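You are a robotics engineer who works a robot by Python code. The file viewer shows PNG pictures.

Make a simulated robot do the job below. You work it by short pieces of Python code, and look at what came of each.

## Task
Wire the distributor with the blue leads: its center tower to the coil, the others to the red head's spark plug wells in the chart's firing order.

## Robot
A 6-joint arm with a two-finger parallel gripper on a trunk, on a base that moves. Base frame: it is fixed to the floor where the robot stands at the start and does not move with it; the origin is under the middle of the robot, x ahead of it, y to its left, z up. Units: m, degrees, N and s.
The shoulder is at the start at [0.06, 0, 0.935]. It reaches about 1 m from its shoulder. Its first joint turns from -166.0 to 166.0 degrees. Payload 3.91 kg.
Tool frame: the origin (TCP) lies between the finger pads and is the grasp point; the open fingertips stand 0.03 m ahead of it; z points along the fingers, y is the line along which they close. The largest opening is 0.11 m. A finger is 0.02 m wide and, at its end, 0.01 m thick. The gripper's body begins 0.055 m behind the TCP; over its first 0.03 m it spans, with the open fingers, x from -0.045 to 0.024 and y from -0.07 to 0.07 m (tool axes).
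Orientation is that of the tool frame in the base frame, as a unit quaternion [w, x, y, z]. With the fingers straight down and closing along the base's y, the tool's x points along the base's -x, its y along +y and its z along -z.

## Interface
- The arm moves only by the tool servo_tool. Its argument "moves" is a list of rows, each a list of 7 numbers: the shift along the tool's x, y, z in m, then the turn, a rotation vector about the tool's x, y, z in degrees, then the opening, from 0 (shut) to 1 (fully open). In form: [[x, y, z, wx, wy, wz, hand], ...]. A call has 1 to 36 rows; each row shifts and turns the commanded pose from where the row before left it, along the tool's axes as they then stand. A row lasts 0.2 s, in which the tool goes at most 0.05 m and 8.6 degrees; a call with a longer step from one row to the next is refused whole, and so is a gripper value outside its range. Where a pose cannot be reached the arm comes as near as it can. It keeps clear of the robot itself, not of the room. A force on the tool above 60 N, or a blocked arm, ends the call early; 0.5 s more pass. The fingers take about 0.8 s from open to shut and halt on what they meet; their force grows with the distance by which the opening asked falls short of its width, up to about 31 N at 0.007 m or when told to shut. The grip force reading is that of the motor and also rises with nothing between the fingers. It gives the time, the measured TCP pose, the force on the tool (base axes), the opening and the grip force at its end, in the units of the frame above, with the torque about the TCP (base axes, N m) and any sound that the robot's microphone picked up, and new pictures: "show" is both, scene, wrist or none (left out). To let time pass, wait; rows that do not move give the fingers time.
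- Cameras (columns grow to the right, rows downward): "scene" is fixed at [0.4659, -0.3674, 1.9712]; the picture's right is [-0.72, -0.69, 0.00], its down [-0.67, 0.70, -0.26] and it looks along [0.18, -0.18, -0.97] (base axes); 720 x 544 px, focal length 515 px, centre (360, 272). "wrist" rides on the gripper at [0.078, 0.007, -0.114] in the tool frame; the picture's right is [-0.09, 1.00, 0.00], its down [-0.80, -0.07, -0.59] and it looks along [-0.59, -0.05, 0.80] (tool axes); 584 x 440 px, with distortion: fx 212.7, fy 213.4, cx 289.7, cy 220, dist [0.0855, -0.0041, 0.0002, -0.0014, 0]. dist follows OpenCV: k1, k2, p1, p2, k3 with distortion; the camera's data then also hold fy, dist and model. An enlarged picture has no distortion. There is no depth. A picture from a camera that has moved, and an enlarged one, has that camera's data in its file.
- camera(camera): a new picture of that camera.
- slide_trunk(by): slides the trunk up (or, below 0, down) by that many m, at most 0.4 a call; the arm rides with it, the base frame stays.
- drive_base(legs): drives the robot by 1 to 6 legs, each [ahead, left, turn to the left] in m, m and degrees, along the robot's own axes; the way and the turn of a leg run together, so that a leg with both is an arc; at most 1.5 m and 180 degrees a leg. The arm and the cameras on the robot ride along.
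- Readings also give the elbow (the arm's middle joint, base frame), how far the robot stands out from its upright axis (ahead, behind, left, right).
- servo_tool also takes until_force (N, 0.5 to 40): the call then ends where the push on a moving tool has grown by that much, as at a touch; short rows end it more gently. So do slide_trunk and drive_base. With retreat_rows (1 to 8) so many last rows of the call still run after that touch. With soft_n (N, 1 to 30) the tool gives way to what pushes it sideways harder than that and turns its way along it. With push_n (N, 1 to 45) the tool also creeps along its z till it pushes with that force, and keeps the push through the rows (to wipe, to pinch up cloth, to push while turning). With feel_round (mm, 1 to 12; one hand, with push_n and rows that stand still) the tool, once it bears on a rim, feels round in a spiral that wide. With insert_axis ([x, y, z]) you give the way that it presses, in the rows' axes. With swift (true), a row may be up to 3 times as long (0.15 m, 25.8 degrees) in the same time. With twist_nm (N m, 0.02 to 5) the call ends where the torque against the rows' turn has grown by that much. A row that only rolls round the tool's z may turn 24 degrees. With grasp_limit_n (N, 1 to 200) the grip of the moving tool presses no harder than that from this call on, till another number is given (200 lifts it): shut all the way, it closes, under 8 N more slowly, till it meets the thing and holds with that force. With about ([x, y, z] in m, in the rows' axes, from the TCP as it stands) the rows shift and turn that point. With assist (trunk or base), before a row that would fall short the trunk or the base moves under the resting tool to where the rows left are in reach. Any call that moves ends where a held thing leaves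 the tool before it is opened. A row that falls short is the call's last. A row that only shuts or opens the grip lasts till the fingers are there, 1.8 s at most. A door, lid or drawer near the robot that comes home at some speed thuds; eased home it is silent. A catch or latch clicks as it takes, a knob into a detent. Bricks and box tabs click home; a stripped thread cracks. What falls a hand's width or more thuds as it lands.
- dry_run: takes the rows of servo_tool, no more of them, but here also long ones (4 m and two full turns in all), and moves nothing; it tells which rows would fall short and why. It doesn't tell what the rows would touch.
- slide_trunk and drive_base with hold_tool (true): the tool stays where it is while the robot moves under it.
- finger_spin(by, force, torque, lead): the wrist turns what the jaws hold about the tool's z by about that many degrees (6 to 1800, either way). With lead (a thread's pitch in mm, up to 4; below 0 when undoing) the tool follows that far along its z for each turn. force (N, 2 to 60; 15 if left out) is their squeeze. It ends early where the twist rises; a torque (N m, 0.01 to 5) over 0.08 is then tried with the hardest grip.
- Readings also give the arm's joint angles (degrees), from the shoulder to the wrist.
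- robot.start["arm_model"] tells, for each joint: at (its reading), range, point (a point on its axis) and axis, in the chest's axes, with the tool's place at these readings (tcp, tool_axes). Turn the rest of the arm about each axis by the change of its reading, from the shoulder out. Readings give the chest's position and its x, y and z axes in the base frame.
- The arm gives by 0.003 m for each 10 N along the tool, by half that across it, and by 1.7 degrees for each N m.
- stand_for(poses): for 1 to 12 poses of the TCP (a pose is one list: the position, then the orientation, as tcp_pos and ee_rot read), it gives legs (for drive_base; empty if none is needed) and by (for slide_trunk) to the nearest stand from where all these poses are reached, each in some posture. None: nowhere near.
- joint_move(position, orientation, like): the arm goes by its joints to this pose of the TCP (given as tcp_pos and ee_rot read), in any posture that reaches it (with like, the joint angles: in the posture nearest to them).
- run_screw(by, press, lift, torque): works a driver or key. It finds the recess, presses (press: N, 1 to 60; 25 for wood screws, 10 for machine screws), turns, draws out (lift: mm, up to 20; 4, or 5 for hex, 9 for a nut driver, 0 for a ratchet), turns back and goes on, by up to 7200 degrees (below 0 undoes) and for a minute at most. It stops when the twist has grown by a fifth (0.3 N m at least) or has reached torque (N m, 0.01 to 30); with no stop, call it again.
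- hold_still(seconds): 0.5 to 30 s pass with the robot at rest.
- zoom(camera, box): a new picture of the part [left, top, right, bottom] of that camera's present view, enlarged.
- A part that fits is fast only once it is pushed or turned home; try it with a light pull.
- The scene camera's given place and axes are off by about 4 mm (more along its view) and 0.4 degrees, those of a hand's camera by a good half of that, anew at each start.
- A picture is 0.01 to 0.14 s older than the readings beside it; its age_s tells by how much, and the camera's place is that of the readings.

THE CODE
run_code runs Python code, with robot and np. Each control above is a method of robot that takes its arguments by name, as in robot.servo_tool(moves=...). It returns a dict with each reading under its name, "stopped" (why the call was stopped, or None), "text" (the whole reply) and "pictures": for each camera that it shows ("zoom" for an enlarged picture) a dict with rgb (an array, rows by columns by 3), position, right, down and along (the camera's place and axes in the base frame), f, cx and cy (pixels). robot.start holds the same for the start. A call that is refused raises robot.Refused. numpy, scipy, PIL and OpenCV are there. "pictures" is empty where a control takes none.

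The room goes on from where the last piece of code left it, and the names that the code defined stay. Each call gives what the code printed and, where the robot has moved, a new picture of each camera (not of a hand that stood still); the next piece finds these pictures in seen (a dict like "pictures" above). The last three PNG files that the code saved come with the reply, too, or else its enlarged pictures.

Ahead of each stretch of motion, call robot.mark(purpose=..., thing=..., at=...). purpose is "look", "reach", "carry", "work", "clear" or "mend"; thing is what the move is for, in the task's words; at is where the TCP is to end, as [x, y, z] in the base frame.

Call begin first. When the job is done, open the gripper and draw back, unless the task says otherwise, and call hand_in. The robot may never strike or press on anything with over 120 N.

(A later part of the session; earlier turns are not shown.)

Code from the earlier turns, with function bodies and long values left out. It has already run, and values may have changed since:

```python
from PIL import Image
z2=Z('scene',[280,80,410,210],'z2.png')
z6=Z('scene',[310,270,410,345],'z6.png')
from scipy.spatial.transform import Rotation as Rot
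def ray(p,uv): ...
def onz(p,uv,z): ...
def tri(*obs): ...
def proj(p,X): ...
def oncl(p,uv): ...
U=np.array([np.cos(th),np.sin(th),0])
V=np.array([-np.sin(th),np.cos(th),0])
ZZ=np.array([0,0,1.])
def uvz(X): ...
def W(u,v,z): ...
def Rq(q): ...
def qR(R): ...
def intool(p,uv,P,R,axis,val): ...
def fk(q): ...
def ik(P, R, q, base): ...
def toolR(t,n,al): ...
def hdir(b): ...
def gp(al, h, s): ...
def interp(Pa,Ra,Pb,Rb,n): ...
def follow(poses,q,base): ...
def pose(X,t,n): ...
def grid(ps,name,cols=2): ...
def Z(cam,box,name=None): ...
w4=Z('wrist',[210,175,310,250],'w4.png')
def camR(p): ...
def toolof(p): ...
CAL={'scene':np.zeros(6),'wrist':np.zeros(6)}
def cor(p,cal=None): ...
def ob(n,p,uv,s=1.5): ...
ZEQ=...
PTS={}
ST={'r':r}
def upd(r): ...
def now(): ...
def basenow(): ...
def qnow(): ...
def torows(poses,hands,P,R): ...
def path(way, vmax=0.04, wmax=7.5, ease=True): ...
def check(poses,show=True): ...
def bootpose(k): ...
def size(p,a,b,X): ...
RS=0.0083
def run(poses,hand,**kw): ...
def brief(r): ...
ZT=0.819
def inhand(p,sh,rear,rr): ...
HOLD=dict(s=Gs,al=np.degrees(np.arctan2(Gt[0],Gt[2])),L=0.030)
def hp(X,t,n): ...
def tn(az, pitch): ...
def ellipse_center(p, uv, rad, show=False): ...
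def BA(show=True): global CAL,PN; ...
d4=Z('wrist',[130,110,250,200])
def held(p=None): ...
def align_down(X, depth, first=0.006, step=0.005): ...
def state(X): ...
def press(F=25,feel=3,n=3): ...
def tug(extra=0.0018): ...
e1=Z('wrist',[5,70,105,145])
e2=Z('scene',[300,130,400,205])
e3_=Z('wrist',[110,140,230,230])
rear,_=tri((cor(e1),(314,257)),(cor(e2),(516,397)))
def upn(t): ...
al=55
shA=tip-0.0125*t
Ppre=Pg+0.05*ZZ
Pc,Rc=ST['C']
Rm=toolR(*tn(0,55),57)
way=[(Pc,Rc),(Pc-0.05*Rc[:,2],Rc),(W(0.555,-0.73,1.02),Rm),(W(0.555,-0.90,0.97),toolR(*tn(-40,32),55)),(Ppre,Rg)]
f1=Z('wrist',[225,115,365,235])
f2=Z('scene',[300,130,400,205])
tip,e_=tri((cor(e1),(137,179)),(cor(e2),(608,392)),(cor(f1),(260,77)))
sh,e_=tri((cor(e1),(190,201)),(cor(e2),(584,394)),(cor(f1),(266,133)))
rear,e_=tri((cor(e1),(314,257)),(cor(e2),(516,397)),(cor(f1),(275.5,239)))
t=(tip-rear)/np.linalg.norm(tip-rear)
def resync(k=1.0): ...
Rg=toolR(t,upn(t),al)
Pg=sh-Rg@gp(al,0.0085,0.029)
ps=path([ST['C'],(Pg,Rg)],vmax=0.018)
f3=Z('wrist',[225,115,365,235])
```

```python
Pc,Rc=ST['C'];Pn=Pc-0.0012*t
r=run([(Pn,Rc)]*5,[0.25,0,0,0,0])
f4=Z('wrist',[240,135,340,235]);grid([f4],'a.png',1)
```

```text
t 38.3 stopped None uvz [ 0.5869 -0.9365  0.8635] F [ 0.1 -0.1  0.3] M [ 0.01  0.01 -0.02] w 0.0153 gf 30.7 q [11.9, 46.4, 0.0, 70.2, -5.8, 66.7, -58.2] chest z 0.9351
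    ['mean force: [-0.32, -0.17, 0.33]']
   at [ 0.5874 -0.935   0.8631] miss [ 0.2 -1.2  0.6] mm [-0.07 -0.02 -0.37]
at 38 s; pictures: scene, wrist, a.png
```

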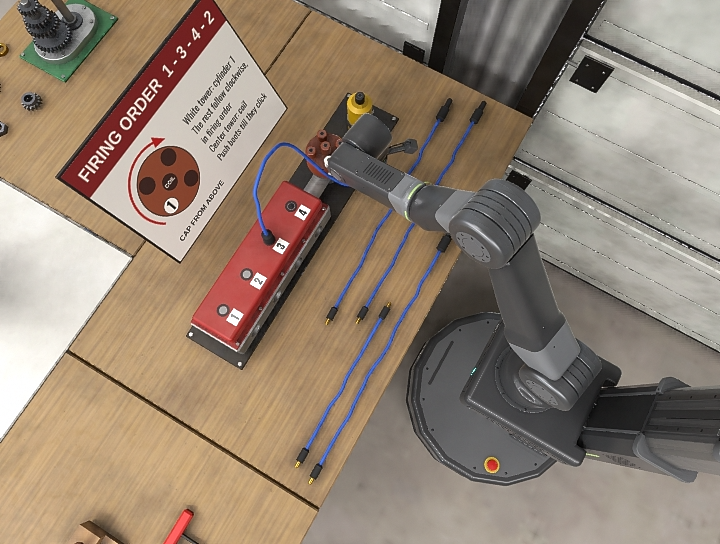

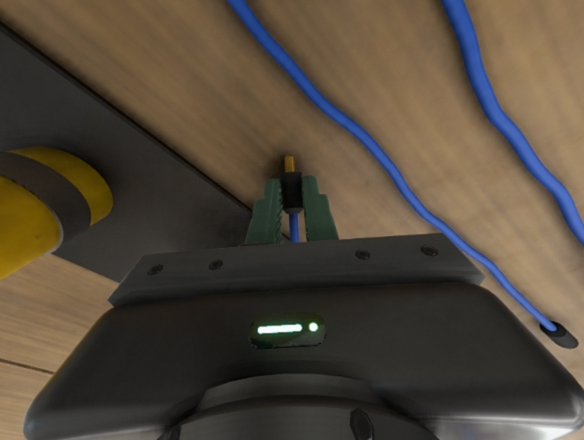

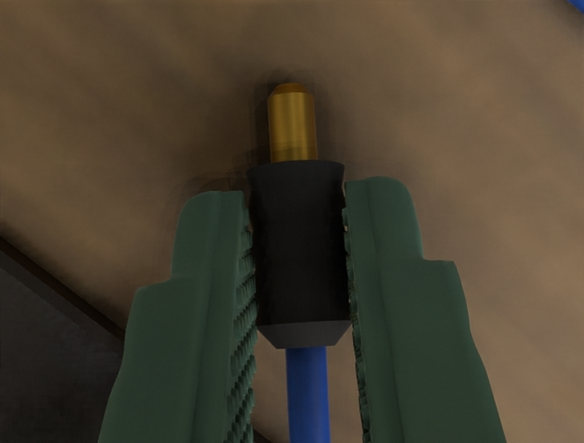

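```python
def sethold(p,sh_uv,sh,t,L):
    # in-hand pose: axis from the measured boot, place along it from the close picture
    P,R=toolof(p);s=R.T@(sh-P);tt=R.T@t;a=np.arctan2(tt[0],tt[2]);ta=np.array([np.sin(a),0,np.cos(a)]);s[1]=0
    o,d=ray(cor(p),sh_uv);o=R.T@(o-P);d=R.T@d
    k=np.linalg.solve(np.array([[ta[0],-d[0]],[ta[2],-d[2]]]),(o-s)[[0,2]]);s=s+k[0]*ta;s[1]=(o+k[1]*d)[1]
    n=np.array([np.cos(a),0,-np.sin(a)])
    print('hold',s,'alpha',np.degrees(a).round(1),'tip clearance',(s@ta-np.array([0.01,0,0.03])@ta).round(4),'depth',(s@n-np.array([-0.01,0,0.03])@n).round(4))
    HOLD.update(s=s,al=np.degrees(a),L=L)
sethold(f4,(295.5,167),sh,t,0.013)
X=PTS['t3']
way=[ST['C'],hp(W(0.582,-0.945,0.90),*tn(-49,40)),hp(W(0.635,-0.935,0.992),*tn(-53,74)),hp(X+0.023*ZZ+0.015*hdir(-55)+0.006*ZZ,*tn(-55,89)),hp(X+0.021*ZZ,*tn(-55,90))]
ps=path(way,vmax=0.035);o=check(ps)
robot.mark(purpose='carry',thing='blue lead for cylinder 3, pin boot to its distributor tower',at=hp(X,*tn(-55,90))[0].round(3).tolist())
r=run(ps,0);state(X)
h1=Z('wrist',[240,105,340,205]);h2=Z('scene',[280,110,370,178]);grid([h1],'a.png',1);grid([h2],'b.png',1)
```

```text
hold [0.0109 0.0005 0.0354] alpha 55.0 tip clearance 0.0038 depth 0.0076
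rows 12 qend [ 25.  49.  46.  55.  80. -88.] min [ 13.  37.  45.  -4.  67. -88.] max [ 28.  49.  70.  55.  82. -60.] step [3. 3. 4. 7. 3. 5.] err 0.0
t 41.2 stopped None uvz [ 0.707  -0.9029  1.0127] F [ 0.1 -0.  -0.4] M [ 0.02  0.   -0.02] w 0.0149 gf 31.3 q [24.9, 48.1, 0.0, 45.9, 55.1, 79.7, -87.8] chest z 0.9351
   at [ 0.7085 -0.9029  1.0135] miss [-1.  -0.4  2.2] mm [0.08 0.11 0.1 ]
   shoulder rel socket mm [-1.  -0.5 23.1] tip [-1.  -0.5 10.1] axis [-0.0016 -0.0012 -1.    ]
at 41 s; pictures: scene, wrist, a.png, b.png
```

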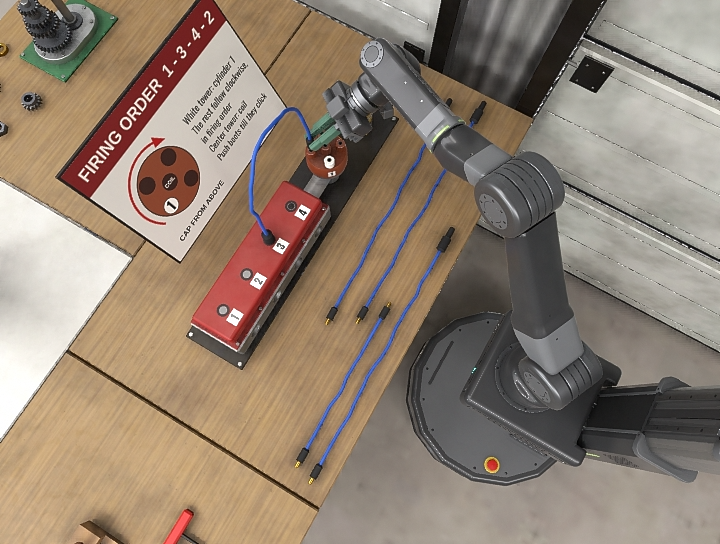

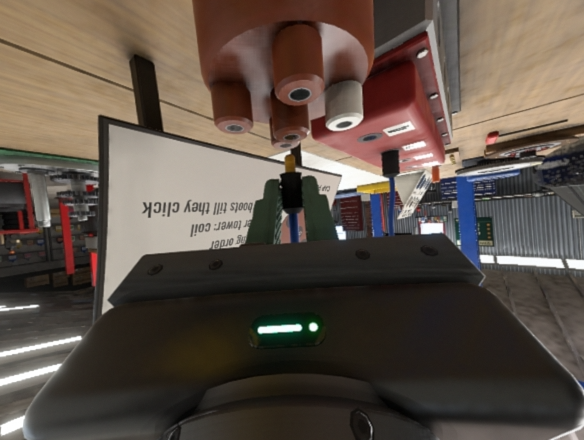

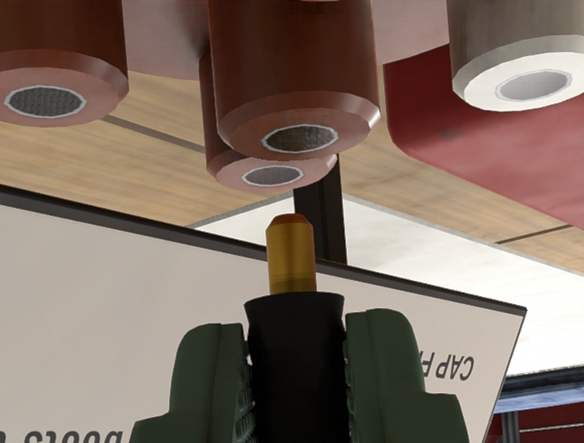

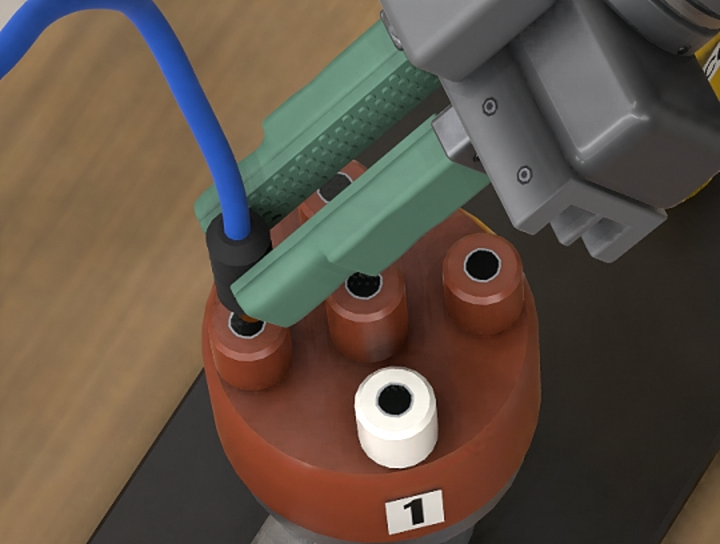

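```python
h3=Z('wrist',[265,65,375,148])
for k,p,uv,rad in [('t3',h1,(273,176),(29,10,-3)),('tc',h1,(301,138),(37,14,-4)),('t4',h1,(45,102),(39,15,0))]:
    e=ellipse_center(p,uv,rad);print(k,e);ob(k,p,e[0],1.2)
ob('t1',h1,(534,85),1.5)
ob('t2',h2,ellipse_center(h2,(482,265),(16,17,60))[0],0.8)
BA(['w3','t1','t2','t3','t4','tc','coil'])
def corp(p):
    k=tuple(np.round(p['position'],4))
    return cor(p,{'wrist':CAL['wrist']+PN.get(k,0),'scene':CAL['scene']})
s,t=held();c=corp(h1);X=PTS['t3']
print('held tip',uvz(s+0.013*t-X)*1000)
print('wrist pred (own)',proj(cor(h1),s),proj(cor(h1),s+0.013*t),'socket',proj(c,X))
c2_=cor(h2);print('scene pred rear',proj(c2_,s-0.027*t),'tip',proj(c2_,s+0.013*t),'socket',proj(c2_,X))
rr,e_=tri((corp(f4)|dict(position=c['position'],right=c['right'],down=c['down'],along=c['along']),(304,323)),(c2_,(238,238)));print('rear by two views',uvz(rr-X)*1000,e_)
grid([h3],'a.png',1)
```

```text
t3 (array([272.6886, 175.8395]), ((272.1885986328125, 175.3394775390625), (19.02745819091797, 57.48592758178711), 85.57425689697266), 72)
tc (array([300.0408, 138.7664]), ((299.540771484375, 138.2664337158203), (26.0861873626709, 71.23907470703125), 84.76622009277344), 72)
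t4 (array([ 45.269 , 101.8943]), ((44.768978118896484, 101.39434814453125), (30.570096969604492, 76.2020263671875), 91.81581115722656), 72)
coil [ 0.7005 -1.0565  0.9586] sd [0.8 1.  1.2]
t1 [ 0.6762 -0.8839  0.9621] sd [0.5 0.7 0.6]
t2 [ 0.6765 -0.9304  0.9622] sd [0.5 0.7 0.6]
t3 [ 0.7229 -0.8835  0.9622] sd [0.5 0.7 0.6]
t4 [ 0.7231 -0.9301  0.9622] sd [0.5 0.7 0.6]
tc [ 0.6998 -0.907   0.9682] sd [0.5 0.7 0.6]
w3 [ 0.6984 -0.6712  0.9352] sd [0.6 0.5 0.7]
cal {'scene': array([ 0.0008,  0.0005, -0.0062, -0.0003,  0.0048, -0.0071]), 'wrist': array([-0.001 ,  0.0008, -0.0003,  0.001 , -0.003 ,  0.0058])} cost 26.5 259
pose noise rms [0.242  0.2872 0.2194 1.0679 1.1382 0.5665]
big residuals mm [('Cbn', 'wrist', array([ 0.5, -1.4])), ('Cpn', 'wrist', array([-1.3, -0.3])), ('Bpn', 'wrist', array([-1. , -0.9])), ('Eps', 'scene', array([ 0.2, -1. ])), ('D2r', 'scene', array([-0.3,  1.1])), ('t2', 'wrist', array([ 1.2, -0.1])), ('tc', 'wrist', array([-1.3,  0.1])), ('fing', '', array([-1. ,  0.4])), ('fing', '', array([-1. ,  0.9])), ('fing', '', array([-1.,  0.]))]
held tip [-1.7887 -0.5573  9.0191]
wrist pred (own) [293.759  298.9464] [287.5641 220.0978] socket [272.7722 175.7049]
scene pred rear [237.7938 231.7789] tip [251.1315 306.703 ] socket [247.2604 321.4643]
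rear by two views [-1.931   0.1105 47.174 ] [0.0001 0.0001]
at 41 s; pictures: a.png
```

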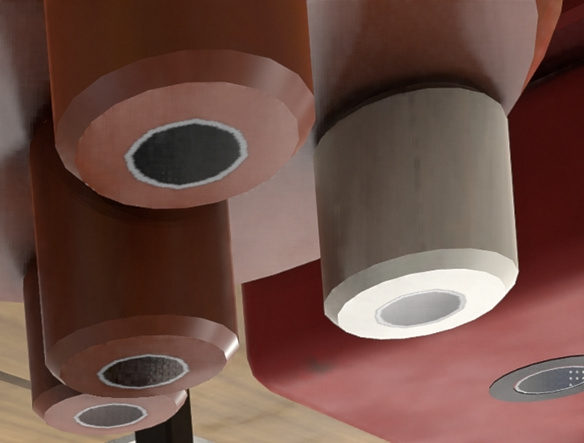

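```python
def offset(p,tip_uv,X,extra=None):
    # tip place relative to the socket, both taken in the same hand picture
    c=corp(p);c0=cor(p);s,t=held();tp=s+HOLD['L']*t
    dist=np.linalg.norm(tp-c0['position']);o,d=ray(c,tip_uv);T=o+d*dist
    print('tip rel socket mm',(uvz(T-X)*1000).round(2));return T-X
off=offset(h1,(288.5,219),X)
off=off-0.0003*hdir(-55)
def insert(off,X,depth,first=0.004,step=0.004):
    s,t=held();Pc,Rc=ST['C']
    dR=Rot.from_rotvec(np.cross(t,-ZZ)).as_matrix();Rn=dR@Rc
    tc_=Pc+Rc@(HOLD['s']+HOLD['L']*np.array([np.sin(np.radians(HOLD['al'])),0,np.cos(np.radians(HOLD['al']))]))
    tl=Rc.T@(tc_-Pc);dxy=-np.array(off)*[1,1,0]
    tot=off[2]+HOLD['L']-depth;zs=[first*0.4,first]+list(np.linspace(first,tot,int(np.ceil((tot-first)/step))+1)[1:])
    return [(tc_+dxy-z*ZZ-Rn@tl,Rn) for z in zs]
robot.mark(purpose='work',thing='blue lead, push pin boot into the tower for cylinder 3',at=hp(X,*tn(-55,90))[0].round(3).tolist())
r=run(insert(off,X,-0.002,step=0.003),0,until_force=12);state(X)
h4=Z('wrist',[240,125,340,225]);grid([h4],'a.png',1)
```

```text
tip rel socket mm [-2.84 -0.38  7.95]
t 43.8 stopped stopped in row 9: the force on the tool changed by as much as was asked; the commanded pose now lies on the row's line, as far along as the tool got uvz [ 0.7101 -0.9039  0.9947] F [-3.8  1.8  3.1] M [0.16 0.04 0.11] w 0.0149 gf 30.7 q [25.2, 49.9, 0.0, 45.8, 56.1, 79.7, -89.3] chest z 0.935
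    ["stopped in row 9: the force on the tool changed by as much as was asked; the commanded pose now lies on the row's line, as far along as the tool got"]
   at [ 0.7106 -0.9028  0.9944] miss [-1.5 -0.4  6.1] mm [-0.72 -0.54  0.23]
   shoulder rel socket mm [0.1 0.1 3.3] tip [ 0.1  0.3 -9.7] axis [-0.0016  0.0149 -0.9999]
at 44 s; pictures: scene, wrist, a.png
```

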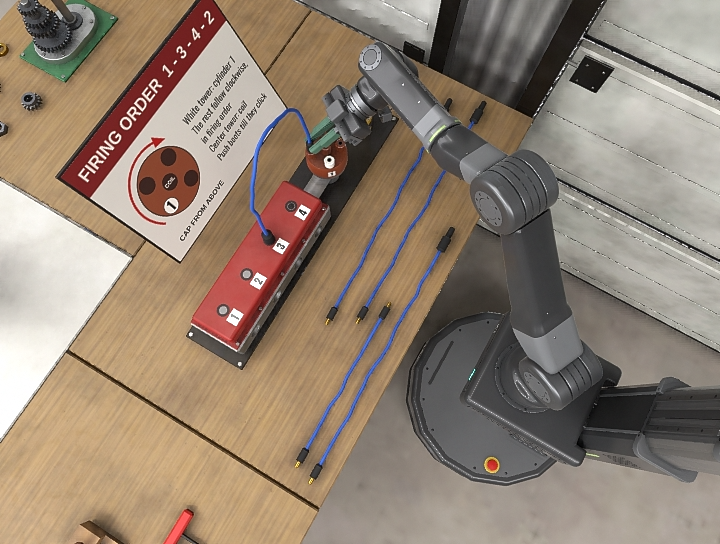

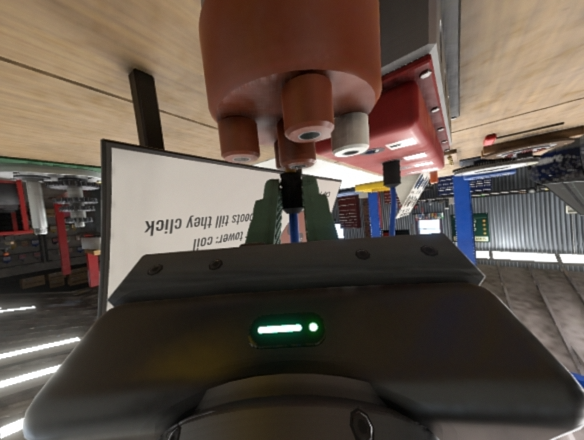

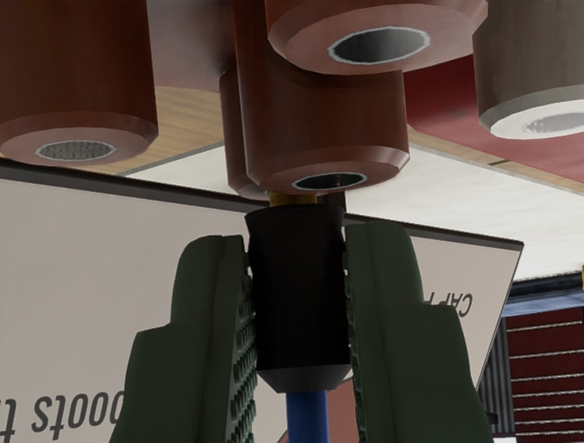

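```python
def axial(dists,side=(0,0,0),**kw):
    # rows along the held plug's axis (positive = into the socket), no turn
    a=np.radians(HOLD['al']);ta=np.array([np.sin(a),0,np.cos(a)]);rows=[]
    for i,d in enumerate(dists):
        v=d*ta+(ST['R'].T@np.array(side) if i==0 else 0);rows.append([*map(float,v),0,0,0,0])
    r=robot.servo_tool(moves=rows,**kw);upd(r);brief(r);now();ST['C']=(ST['P'],ST['R']);return r
r=axial([0.002,0.002,0.002,0.002],side=W(-0.0007,0.0003,0),until_force=30);state(X)
h5=Z('wrist',[240,125,340,225]);grid([h5],'a.png',1)
```

```text
t 44.8 stopped None uvz [ 0.7097 -0.9034  0.9898] F [-2.   2.3 13. ] M [ 0.29 -0.07  0.08] w 0.0149 gf 30.9 q [25.1, 49.9, 0.0, 46.6, 56.0, 78.6, -90.2] chest z 0.935
    ['heard: snap']
   shoulder rel socket mm [-0.7 -0.4 -0.7] tip [ -0.6  -0.3 -13.7] axis [ 0.0079  0.0049 -1.    ]
at 45 s; pictures: scene, wrist, a.png
```

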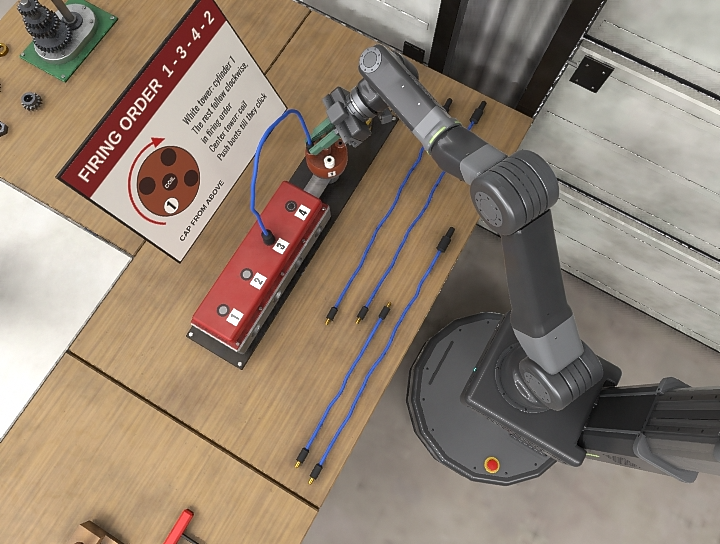

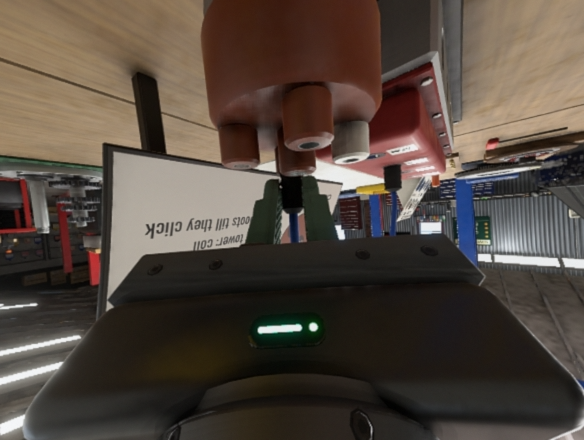

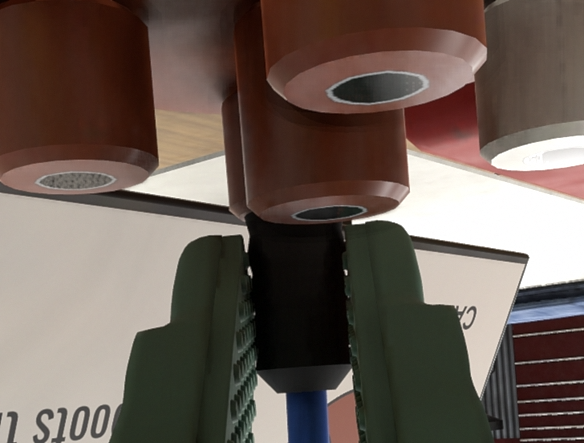

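```python
def tug(X):
    F0=max(ST['r']['wrist_force'][2],0);tot=(F0+7)/2000
    n=5;r=axial([-tot/n]*n+[0,0],until_force=float(F0+4));state(X);return r
r=tug(X)
h6=Z('wrist',[240,125,340,225]);grid([h6],'a.png',1)
```

```text
t 46.4 stopped None uvz [ 0.7102 -0.903   0.9903] F [-1.   2.4 -8.1] M [-0.04  0.11  0.07] w 0.0149 gf 30.9 q [24.8, 49.5, 0.0, 46.6, 55.0, 78.7, -89.2] chest z 0.935
    ['mean force: [-1.43, 1.8, -8.24]']
   shoulder rel socket mm [-0.4 -0.6 -0.8] tip [ -0.5  -0.7 -13.8] axis [-0.0068 -0.0034 -1.    ]
at 46 s; pictures: scene, wrist, a.png
```

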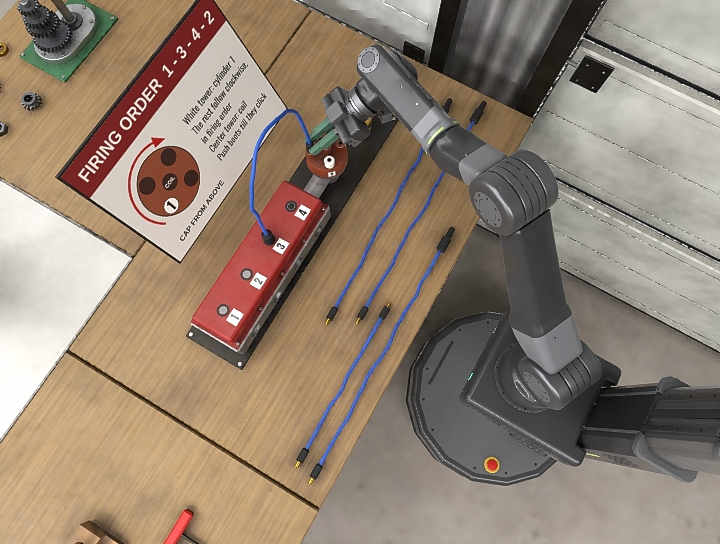

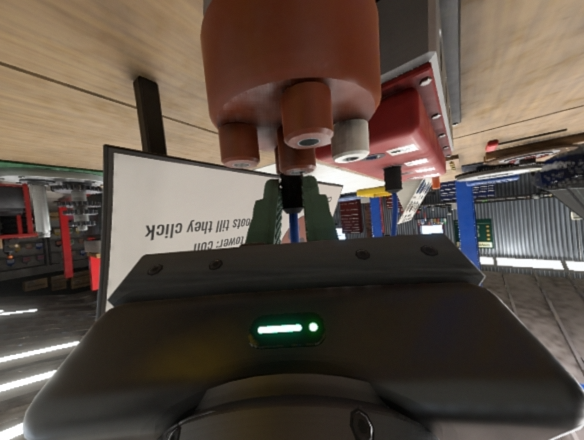

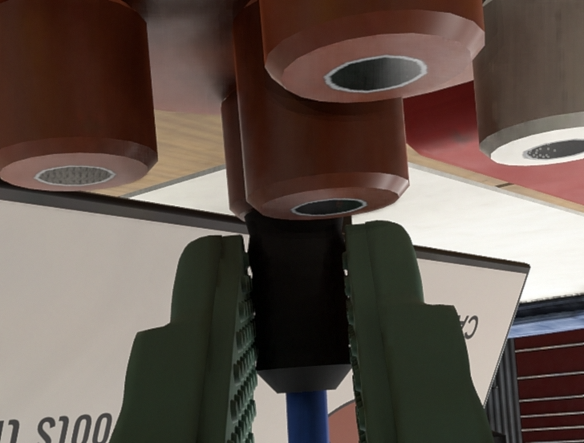

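```python
def release(thing,width=0.030,unload=None):
    Pc,Rc=ST['C'];F=ST['r']['wrist_force'][2]
    robot.mark(purpose='clear',thing=thing,at=(Pc-0.05*Rc[:,2]).round(3).tolist())
    v=Rc.T@(ZZ*min(F,0)/2100)
    r=robot.servo_tool(moves=[[*map(float,v),0,0,0,0],[0,0,0,0,0,0,width/0.11]] if F<-2 else [[0,0,0,0,0,0,width/0.11]]);upd(r);brief(r);now();ST['C']=(ST['P'],ST['R']);return r
def flat(p,sh,rear,rr):
    c=corp(p) if p['cam']=='wrist' else cor(p)
    a=onz(c,sh,ZT+rr);b=onz(c,rear,ZT+rr);t=(a-b)/np.linalg.norm(a-b)
    print('shoulder',uvz(a),'beta',np.degrees(np.arctan2(t@V,-t@U)).round(1),'len',np.linalg.norm(a-b).round(4));return a,t
k1=Z('scene',[310,270,410,345])
print('B unchanged',np.abs(k1['rgb'][250:420,90:220].astype(float)-z6['rgb'][250:420,90:220]).mean())
sh,t=flat(z6,(138,355.5),(177.5,282),RS)
al=55
Rg=toolR(t,ZZ,al);Pg=sh-Rg@gp(al,0.007,0.029);Ppre=Pg+0.045*ZZ-0.008*t
release('pin boot in the tower for cylinder 3',0.030)
Pc,Rc=ST['C']
way=[(Pc,Rc),(Pc-0.055*Rc[:,2],Rc),(W(0.58,-0.91,1.05),toolR(*tn(-35,58),55)),(W(0.51,-0.74,0.98),toolR(*tn(40,18),55)),(Ppre,Rg)]
ps=path(way,vmax=0.04);o=check(ps)
robot.mark(purpose='reach',thing='blue lead for cylinder 4, pin boot',at=Pg.round(3).tolist())
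r=run(ps,0.3)
k2=Z('wrist',[225,115,365,235]);grid([k2],'a.png',1)
```

```text
B unchanged 3.0944645550527903
shoulder [ 0.5146 -0.6021  0.8273] beta 87.0 len 0.0263
t 47.9 stopped None uvz [ 0.7103 -0.9039  0.99  ] F [ 0.  -1.1  0.2] M [ 0.   -0.02 -0.01] w 0.0302 gf 0.2 q [25.0, 49.7, 0.0, 46.3, 55.4, 78.8, -89.5] chest z 0.9354
rows 27 qend [-4. 34. 85. 39. 66. 72.] min [ -4.  26.  45.  -3.  66. -90.] max [29. 50. 85. 55. 88. 72.] step [3. 6. 7. 7. 4. 9.] err 0.0
t 54.3 stopped None uvz [ 0.5162 -0.6374  0.8963] F [-0.1 -0.5  0. ] M [-0.01 -0.02  0.01] w 0.0332 gf 0.0 q [-3.8, 34.2, 0.0, 84.8, 38.9, 66.3, 72.7] chest z 0.9354
   at [ 0.5164 -0.6372  0.896 ] miss [-0.2  1.8  0.4] mm [-0.06 -0.02  0.14]
at 54 s; pictures: scene, wrist, a.png
```

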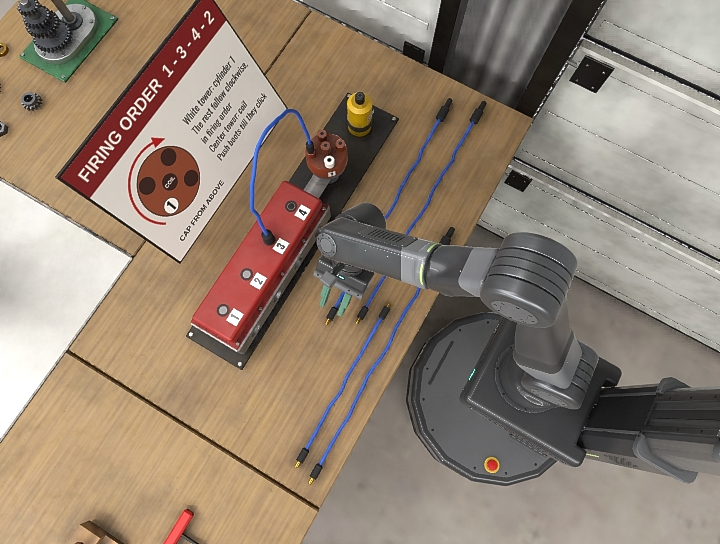

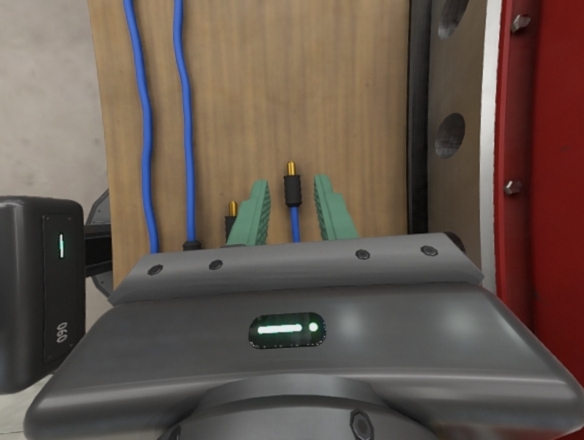

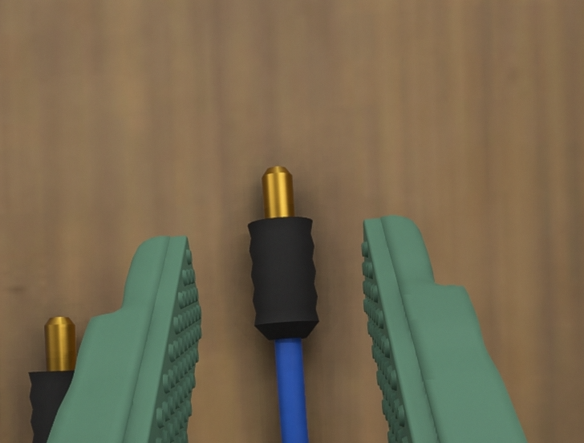

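```python
sh2,t2=flat(k2,(280.5,222),(287,322.5),RS)
t=(t+2*t2);t/=np.linalg.norm(t);sh=(sh+sh2)/2
resync(0.8)
Rg=toolR(t,ZZ,al);Pg=sh-Rg@gp(al,0.0070,0.029)
r=run(path([ST['C'],(Pg,Rg)],vmax=0.018),0.28)
k3=Z('wrist',[240,135,340,235]);grid([k3],'a.png',1);print(proj(cor(k3),sh),proj(cor(k3),sh-0.027*t))
```

```text
shoulder [ 0.5148 -0.6018  0.8273] beta 88.0 len 0.0259
t 55.7 stopped None uvz [ 0.5151 -0.6307  0.8508] F [1.3 0.5 2.2] M [ 0.04 -0.07 -0.01] w 0.0312 gf 0.6 q [-4.6, 38.4, 0.0, 86.9, 40.9, 60.7, 69.1] chest z 0.9354
   at [ 0.5148 -0.6301  0.8504] miss [-1.   0.8 -0.2] mm [ 0.18 -0.13 -0.16]
[298.4077 173.5404] [310.3527 333.8654]
at 56 s; pictures: scene, wrist, a.png
```

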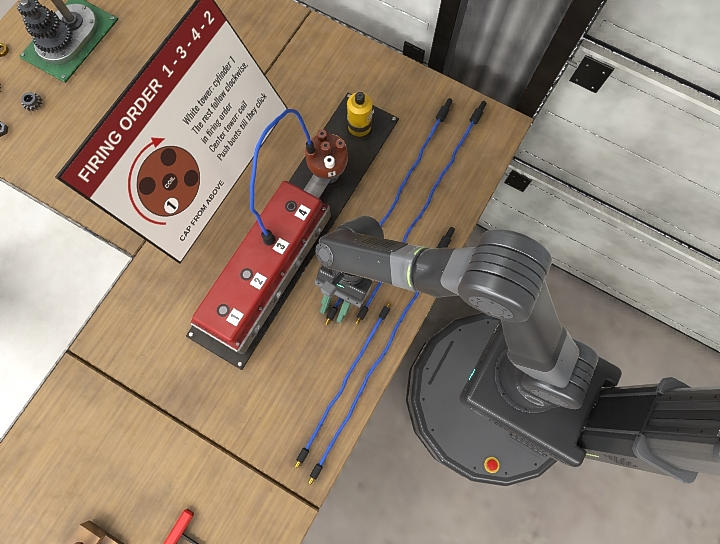

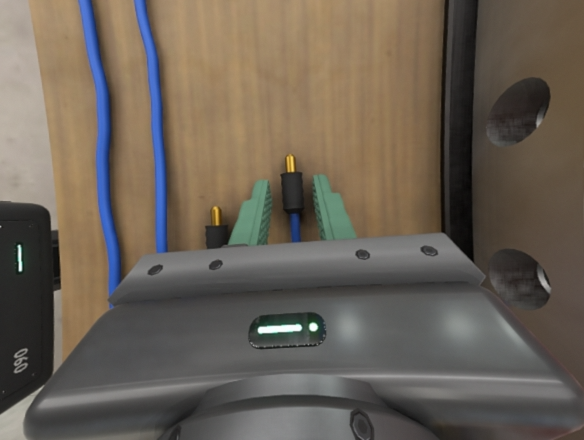

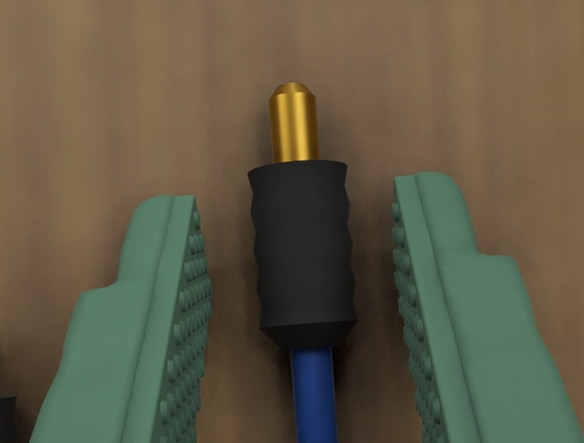

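```python
Pc,Rc=ST['C'];Pn=Pc+0.0005*ZZ
r=run([(Pn,Rc)]*5,[0.22,0,0,0,0])
k4=Z('wrist',[240,135,340,235]);grid([k4],'a.png',1)
```

```text
t 57.5 stopped None uvz [ 0.5141 -0.629   0.8518] F [ 0.7 -0.3 -0.3] M [0.   0.02 0.01] w 0.0144 gf 30.1 q [-4.6, 38.3, 0.0, 86.9, 40.9, 60.9, 69.3] chest z 0.9354
    ['mean force: [-0.21, -0.18, 0.07]']
   at [ 0.5149 -0.6309  0.8503] miss [-0.9 -0.  -0.8] mm [ 0.28 -0.25 -0.01]
at 58 s; pictures: scene, wrist, a.png
```

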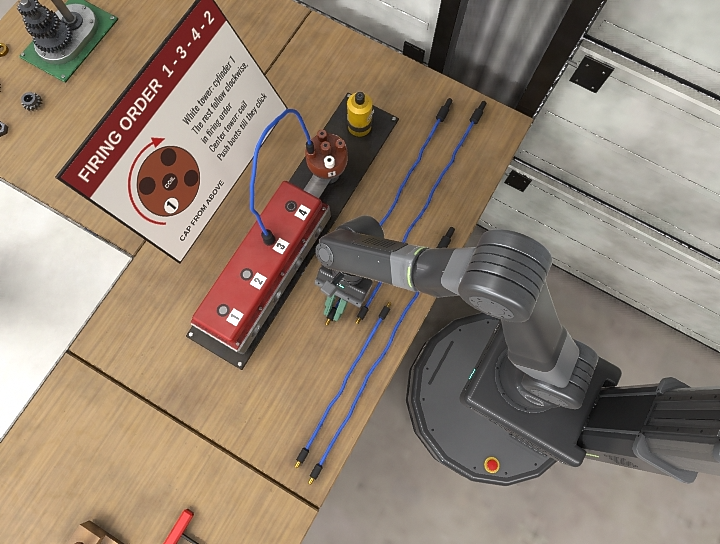

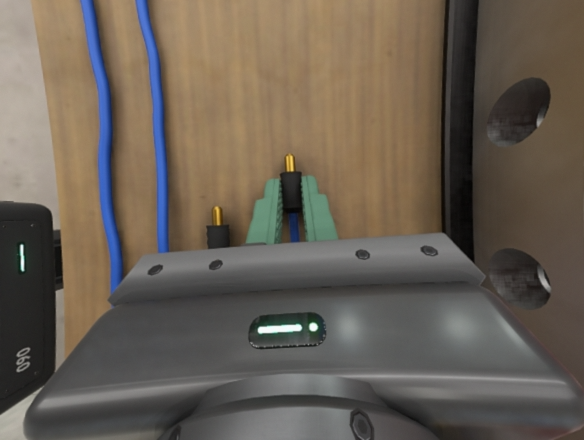

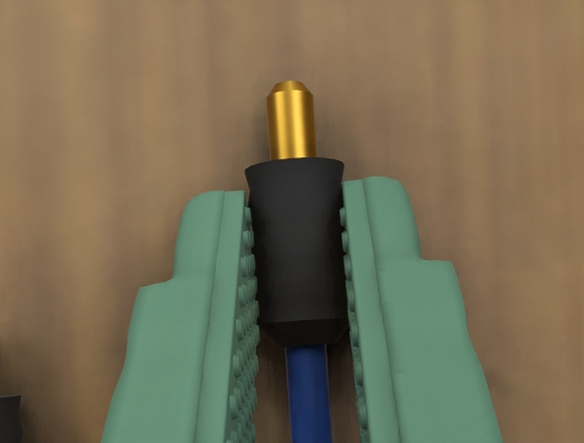

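```python
sethold(k4,(294.5,166),sh,t,0.013)
X=PTS['t4'];be=-8
way=[ST['C'],hp(W(0.515,-0.63,0.915),*tn(84,10)),hp(W(0.555,-0.83,1.0),*tn(50,38)),hp(W(0.645,-0.925,1.0),*tn(5,68)),hp(X+0.028*ZZ+0.015*hdir(be),*tn(be,88)),hp(X+0.021*ZZ,*tn(be,90))]
ps=path(way,vmax=0.038);o=check(ps)
robot.mark(purpose='carry',thing='blue lead for cylinder 4, pin boot to its distributor tower',at=hp(X,*tn(be,90))[0].round(3).tolist())
r=run(ps,0);state(X)
m1=Z('wrist',[240,105,340,205]);m2=Z('scene',[280,100,370,168]);grid([m1],'a.png',1);grid([m2],'b.png',1)
```

```text
hold [0.011  0.0006 0.0357] alpha 55.3 tip clearance 0.0041 depth 0.0073
rows 22 qend [ 20.  36.  69.  46.  32. -58.] min [ -6.  27.  69.  -7.  32. -58.] max [20. 37. 86. 46. 83. 80.] step [ 2.  3.  3. 12.  5. 14.] err 0.0001
t 63.1 stopped None uvz [ 0.701  -0.9333  1.0134] F [-0.4  0.3  0.5] M [0.01 0.02 0.  ] w 0.0144 gf 31.1 q [19.7, 35.2, 0.0, 69.4, 46.3, 32.2, -58.4] chest z 0.9353
   at [ 0.701  -0.9353  1.0126] miss [ 0.6 -1.4  0. ] mm [ 0.16 -0.1   0.05]
   shoulder rel socket mm [ 0.7 -1.5 21.1] tip [ 0.7 -1.5  8.1] axis [ 0.0019 -0.0007 -1.    ]
at 64 s; pictures: scene, wrist, a.png, b.png
```

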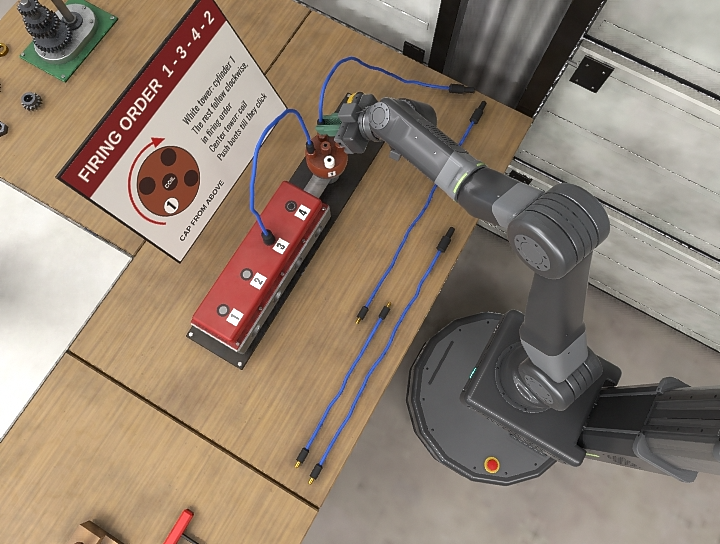

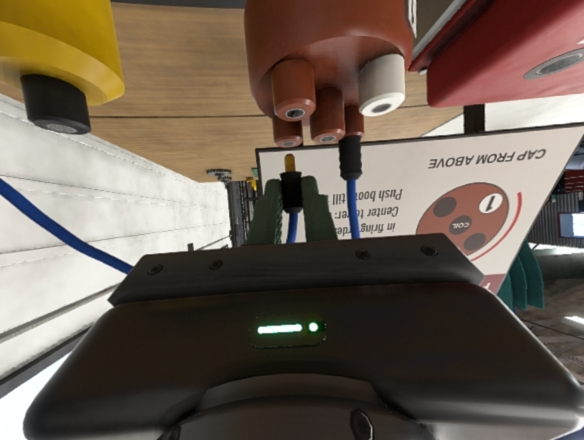

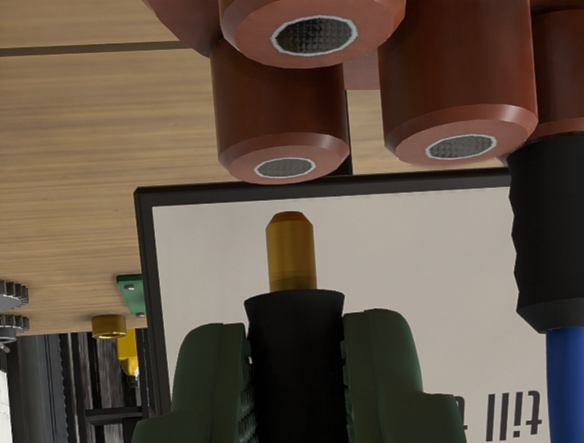

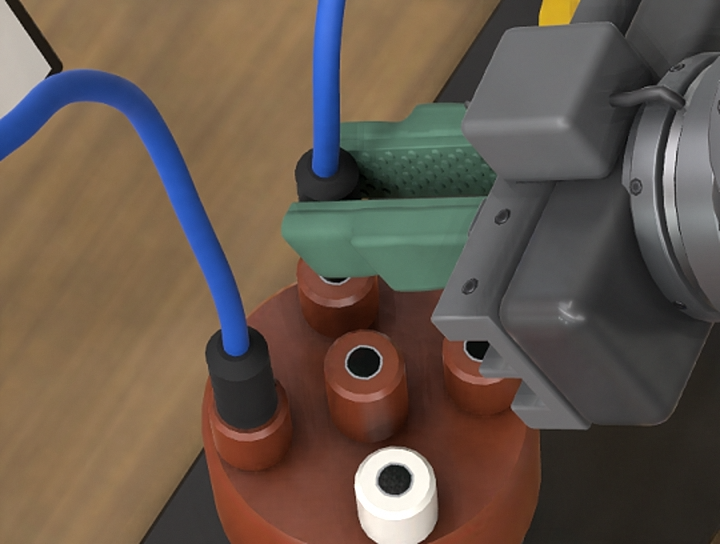

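```python
m3=Z('scene',[420,60,510,128]);m4=Z('wrist',[5,85,115,168]);grid([m3],'b.png',1);grid([m4],'a.png',1)
for k,uv,rad in [('t4',(285,167),(29,10,-2)),('tc',(461,146),(34,12,-7)),('t2',(314,35),(42,19,-5))]:
    e=ellipse_center(m1,uv,rad);print(k,e[0],e[2]);ob(k,m1,e[0],1.2)
```

```text
t4 [284.9352 167.9335] 72
tc [461.0272 146.9625] 72
t2 [314.2741  35.8222] 72
at 64 s; pictures: b.png, a.png
```

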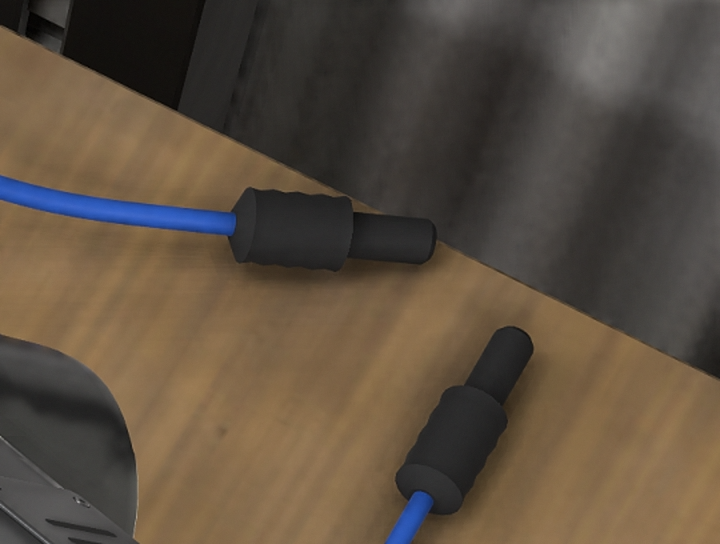

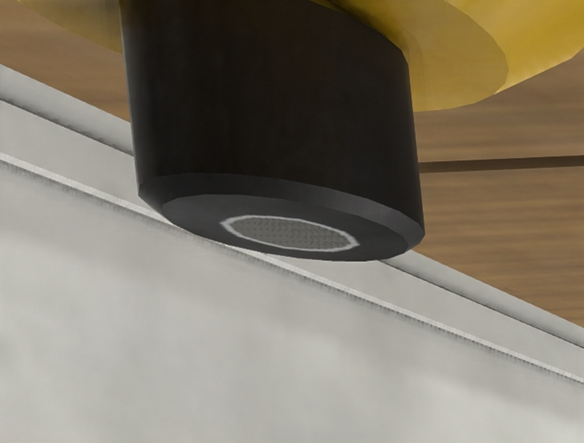

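```python
e=ellipse_center(m4,(290,232),(68,16,9));print(e);ob('coil',m4,e[0],2)
BA(['t1','t2','t3','t4','tc','coil'])
X=PTS['t4'];state(X)
off=offset(m1,(288,217),X)
def depthcheck(pw,pz,rear_w,ps_,rear_s,X):
    c=corp(pw);rr,e_=tri((corp(pz)|dict(position=c['position'],right=c['right'],down=c['down'],along=c['along']),rear_w),(cor(ps_),rear_s));print('rear by two views',(uvz(rr-X)*1000).round(2),e_);return rr-X
depthcheck(m1,k4,(305,321),m2,(327,174),X)
```

```text
(array([289.9337, 233.5155]), ((289.4336853027344, 233.01547241210938), (28.154212951660156, 127.1671371459961), 98.47682189941406), 72)
coil [ 0.7008 -1.0571  0.9582] sd [0.7 0.7 0.7]
t1 [ 0.6764 -0.8845  0.9619] sd [0.4 0.6 0.5]
t2 [ 0.6767 -0.9311  0.9619] sd [0.5 0.5 0.5]
t3 [ 0.7232 -0.8842  0.9619] sd [0.4 0.5 0.5]
t4 [ 0.7234 -0.9308  0.962 ] sd [0.5 0.5 0.5]
tc [ 0.7    -0.9077  0.9679] sd [0.4 0.5 0.5]
cal {'scene': array([ 0.0015, -0.0002, -0.0071, -0.0007,  0.0044, -0.007 ]), 'wrist': array([-0.0009,  0.001 , -0.0008,  0.0016, -0.0033,  0.0059])} cost 29.3 273
pose noise rms [0.2504 0.3053 0.228  0.8973 1.2032 0.4695]
big residuals mm [('Cbn', 'wrist', array([ 0.7, -1.4])), ('Cpn', 'wrist', array([-1.3, -0.3])), ('Bpn', 'wrist', array([-0.9, -0.8])), ('Eps', 'scene', array([ 0.3, -0.9])), ('D2r', 'scene', array([-0.2,  1.1])), ('t2', 'wrist', array([ 1.3, -0. ])), ('tc', 'wrist', array([-1.3,  0.1])), ('fing', '', array([-1.3,  0.4])), ('fing', '', array([-1.2,  0.8])), ('fing', '', array([-1.2,  0.1]))]
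   shoulder rel socket mm [ 0.4 -0.8 21.3] tip [ 0.5 -0.8  8.3] axis [ 0.0019 -0.0007 -1.    ]
tip rel socket mm [-0.11 -0.19  8.16]
rear by two views [-0.57 -0.54 47.69] [0.0001 0.0001]
at 64 s; pictures: none, as the robot has not moved
```

```python
off=off+W(-0.0001,-0.0001,0)
robot.mark(purpose='work',thing='blue lead, push pin boot into the tower for cylinder 4',at=hp(X,*tn(be,90))[0].round(3).tolist())
r=run(insert(off,X,-0.006,step=0.003),0,until_force=24);state(X)
m5=Z('wrist',[240,125,340,225]);grid([m5],'a.png',1)
```

```text
t 66.0 stopped None uvz [ 0.6999 -0.9343  0.9905] F [0.2 0.1 9.9] M [ 0.08 -0.16  0.03] w 0.0144 gf 31.3 q [20.2, 36.9, 0.0, 70.4, 50.9, 30.8, -63.8] chest z 0.9356
    ['heard: snap']
   at [ 0.7016 -0.9329  0.9915] miss [0.9 0.7 6. ] mm [-0.06 -0.6  -0.25]
   shoulder rel socket mm [1.2 1.8 0.4] tip [  1.3   1.8 -12.6] axis [ 0.0089 -0.0008 -1.    ]
at 66 s; pictures: scene, wrist, a.png
```

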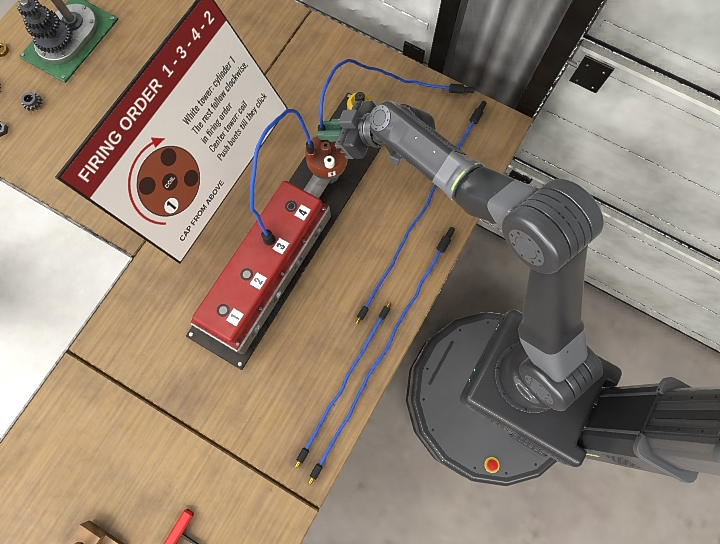

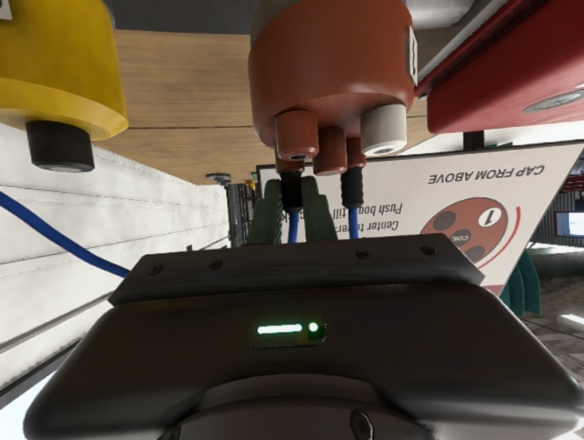

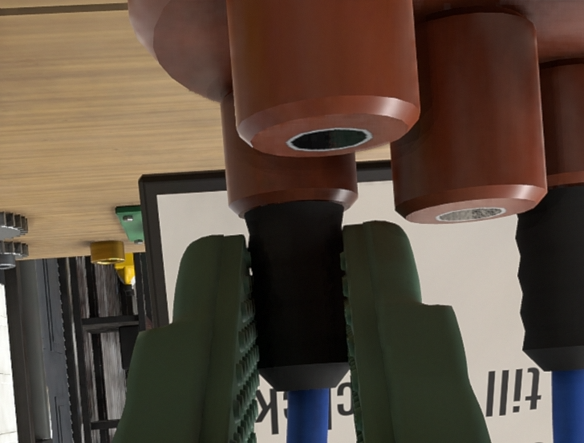

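```python
def tug(X):
    F0=max(ST['r']['wrist_force'][2],0);tot=(F0+5)/1900
    n=4;r=axial([-tot/n]*n+[0,0],until_force=7);state(X);return r
r=tug(X)
n1=Z('scene',[420,60,510,128]);n2=Z('scene',[380,0,620,181]);grid([n1,n2],'b.png',2)
print('table end',[uvz(onz(cor(n1),q,ZT)) for q in [(0,25),(719,378)]])
Image.fromarray(w4['rgb']).save('a.png')
```

```text
t 67.8 stopped stopped in row 6: the force on the tool changed by as much as was asked; the commanded pose now lies on the row's line, as far along as the tool got uvz [ 0.7011 -0.9345  0.9905] F [-0.4  0.1 -2.4] M [-0.01  0.02 -0.01] w 0.0144 gf 31.1 q [19.8, 36.8, 0.0, 70.0, 48.1, 31.5, -60.9] chest z 0.9345
    ['mean force: [-1.15, -0.72, -5.78]', "stopped in row 6: the force on the tool changed by as much as was asked; the commanded pose now lies on the row's line, as far along as the tool got"]
   shoulder rel socket mm [-0.1  1.4  0.3] tip [ -0.2   1.4 -12.7] axis [-0.0119  0.0017 -0.9999]
table end [array([ 0.66  , -1.3004,  0.819 ]), array([ 0.4003, -1.3024,  0.819 ])]
at 68 s; pictures: scene, wrist, b.png, a.png
```

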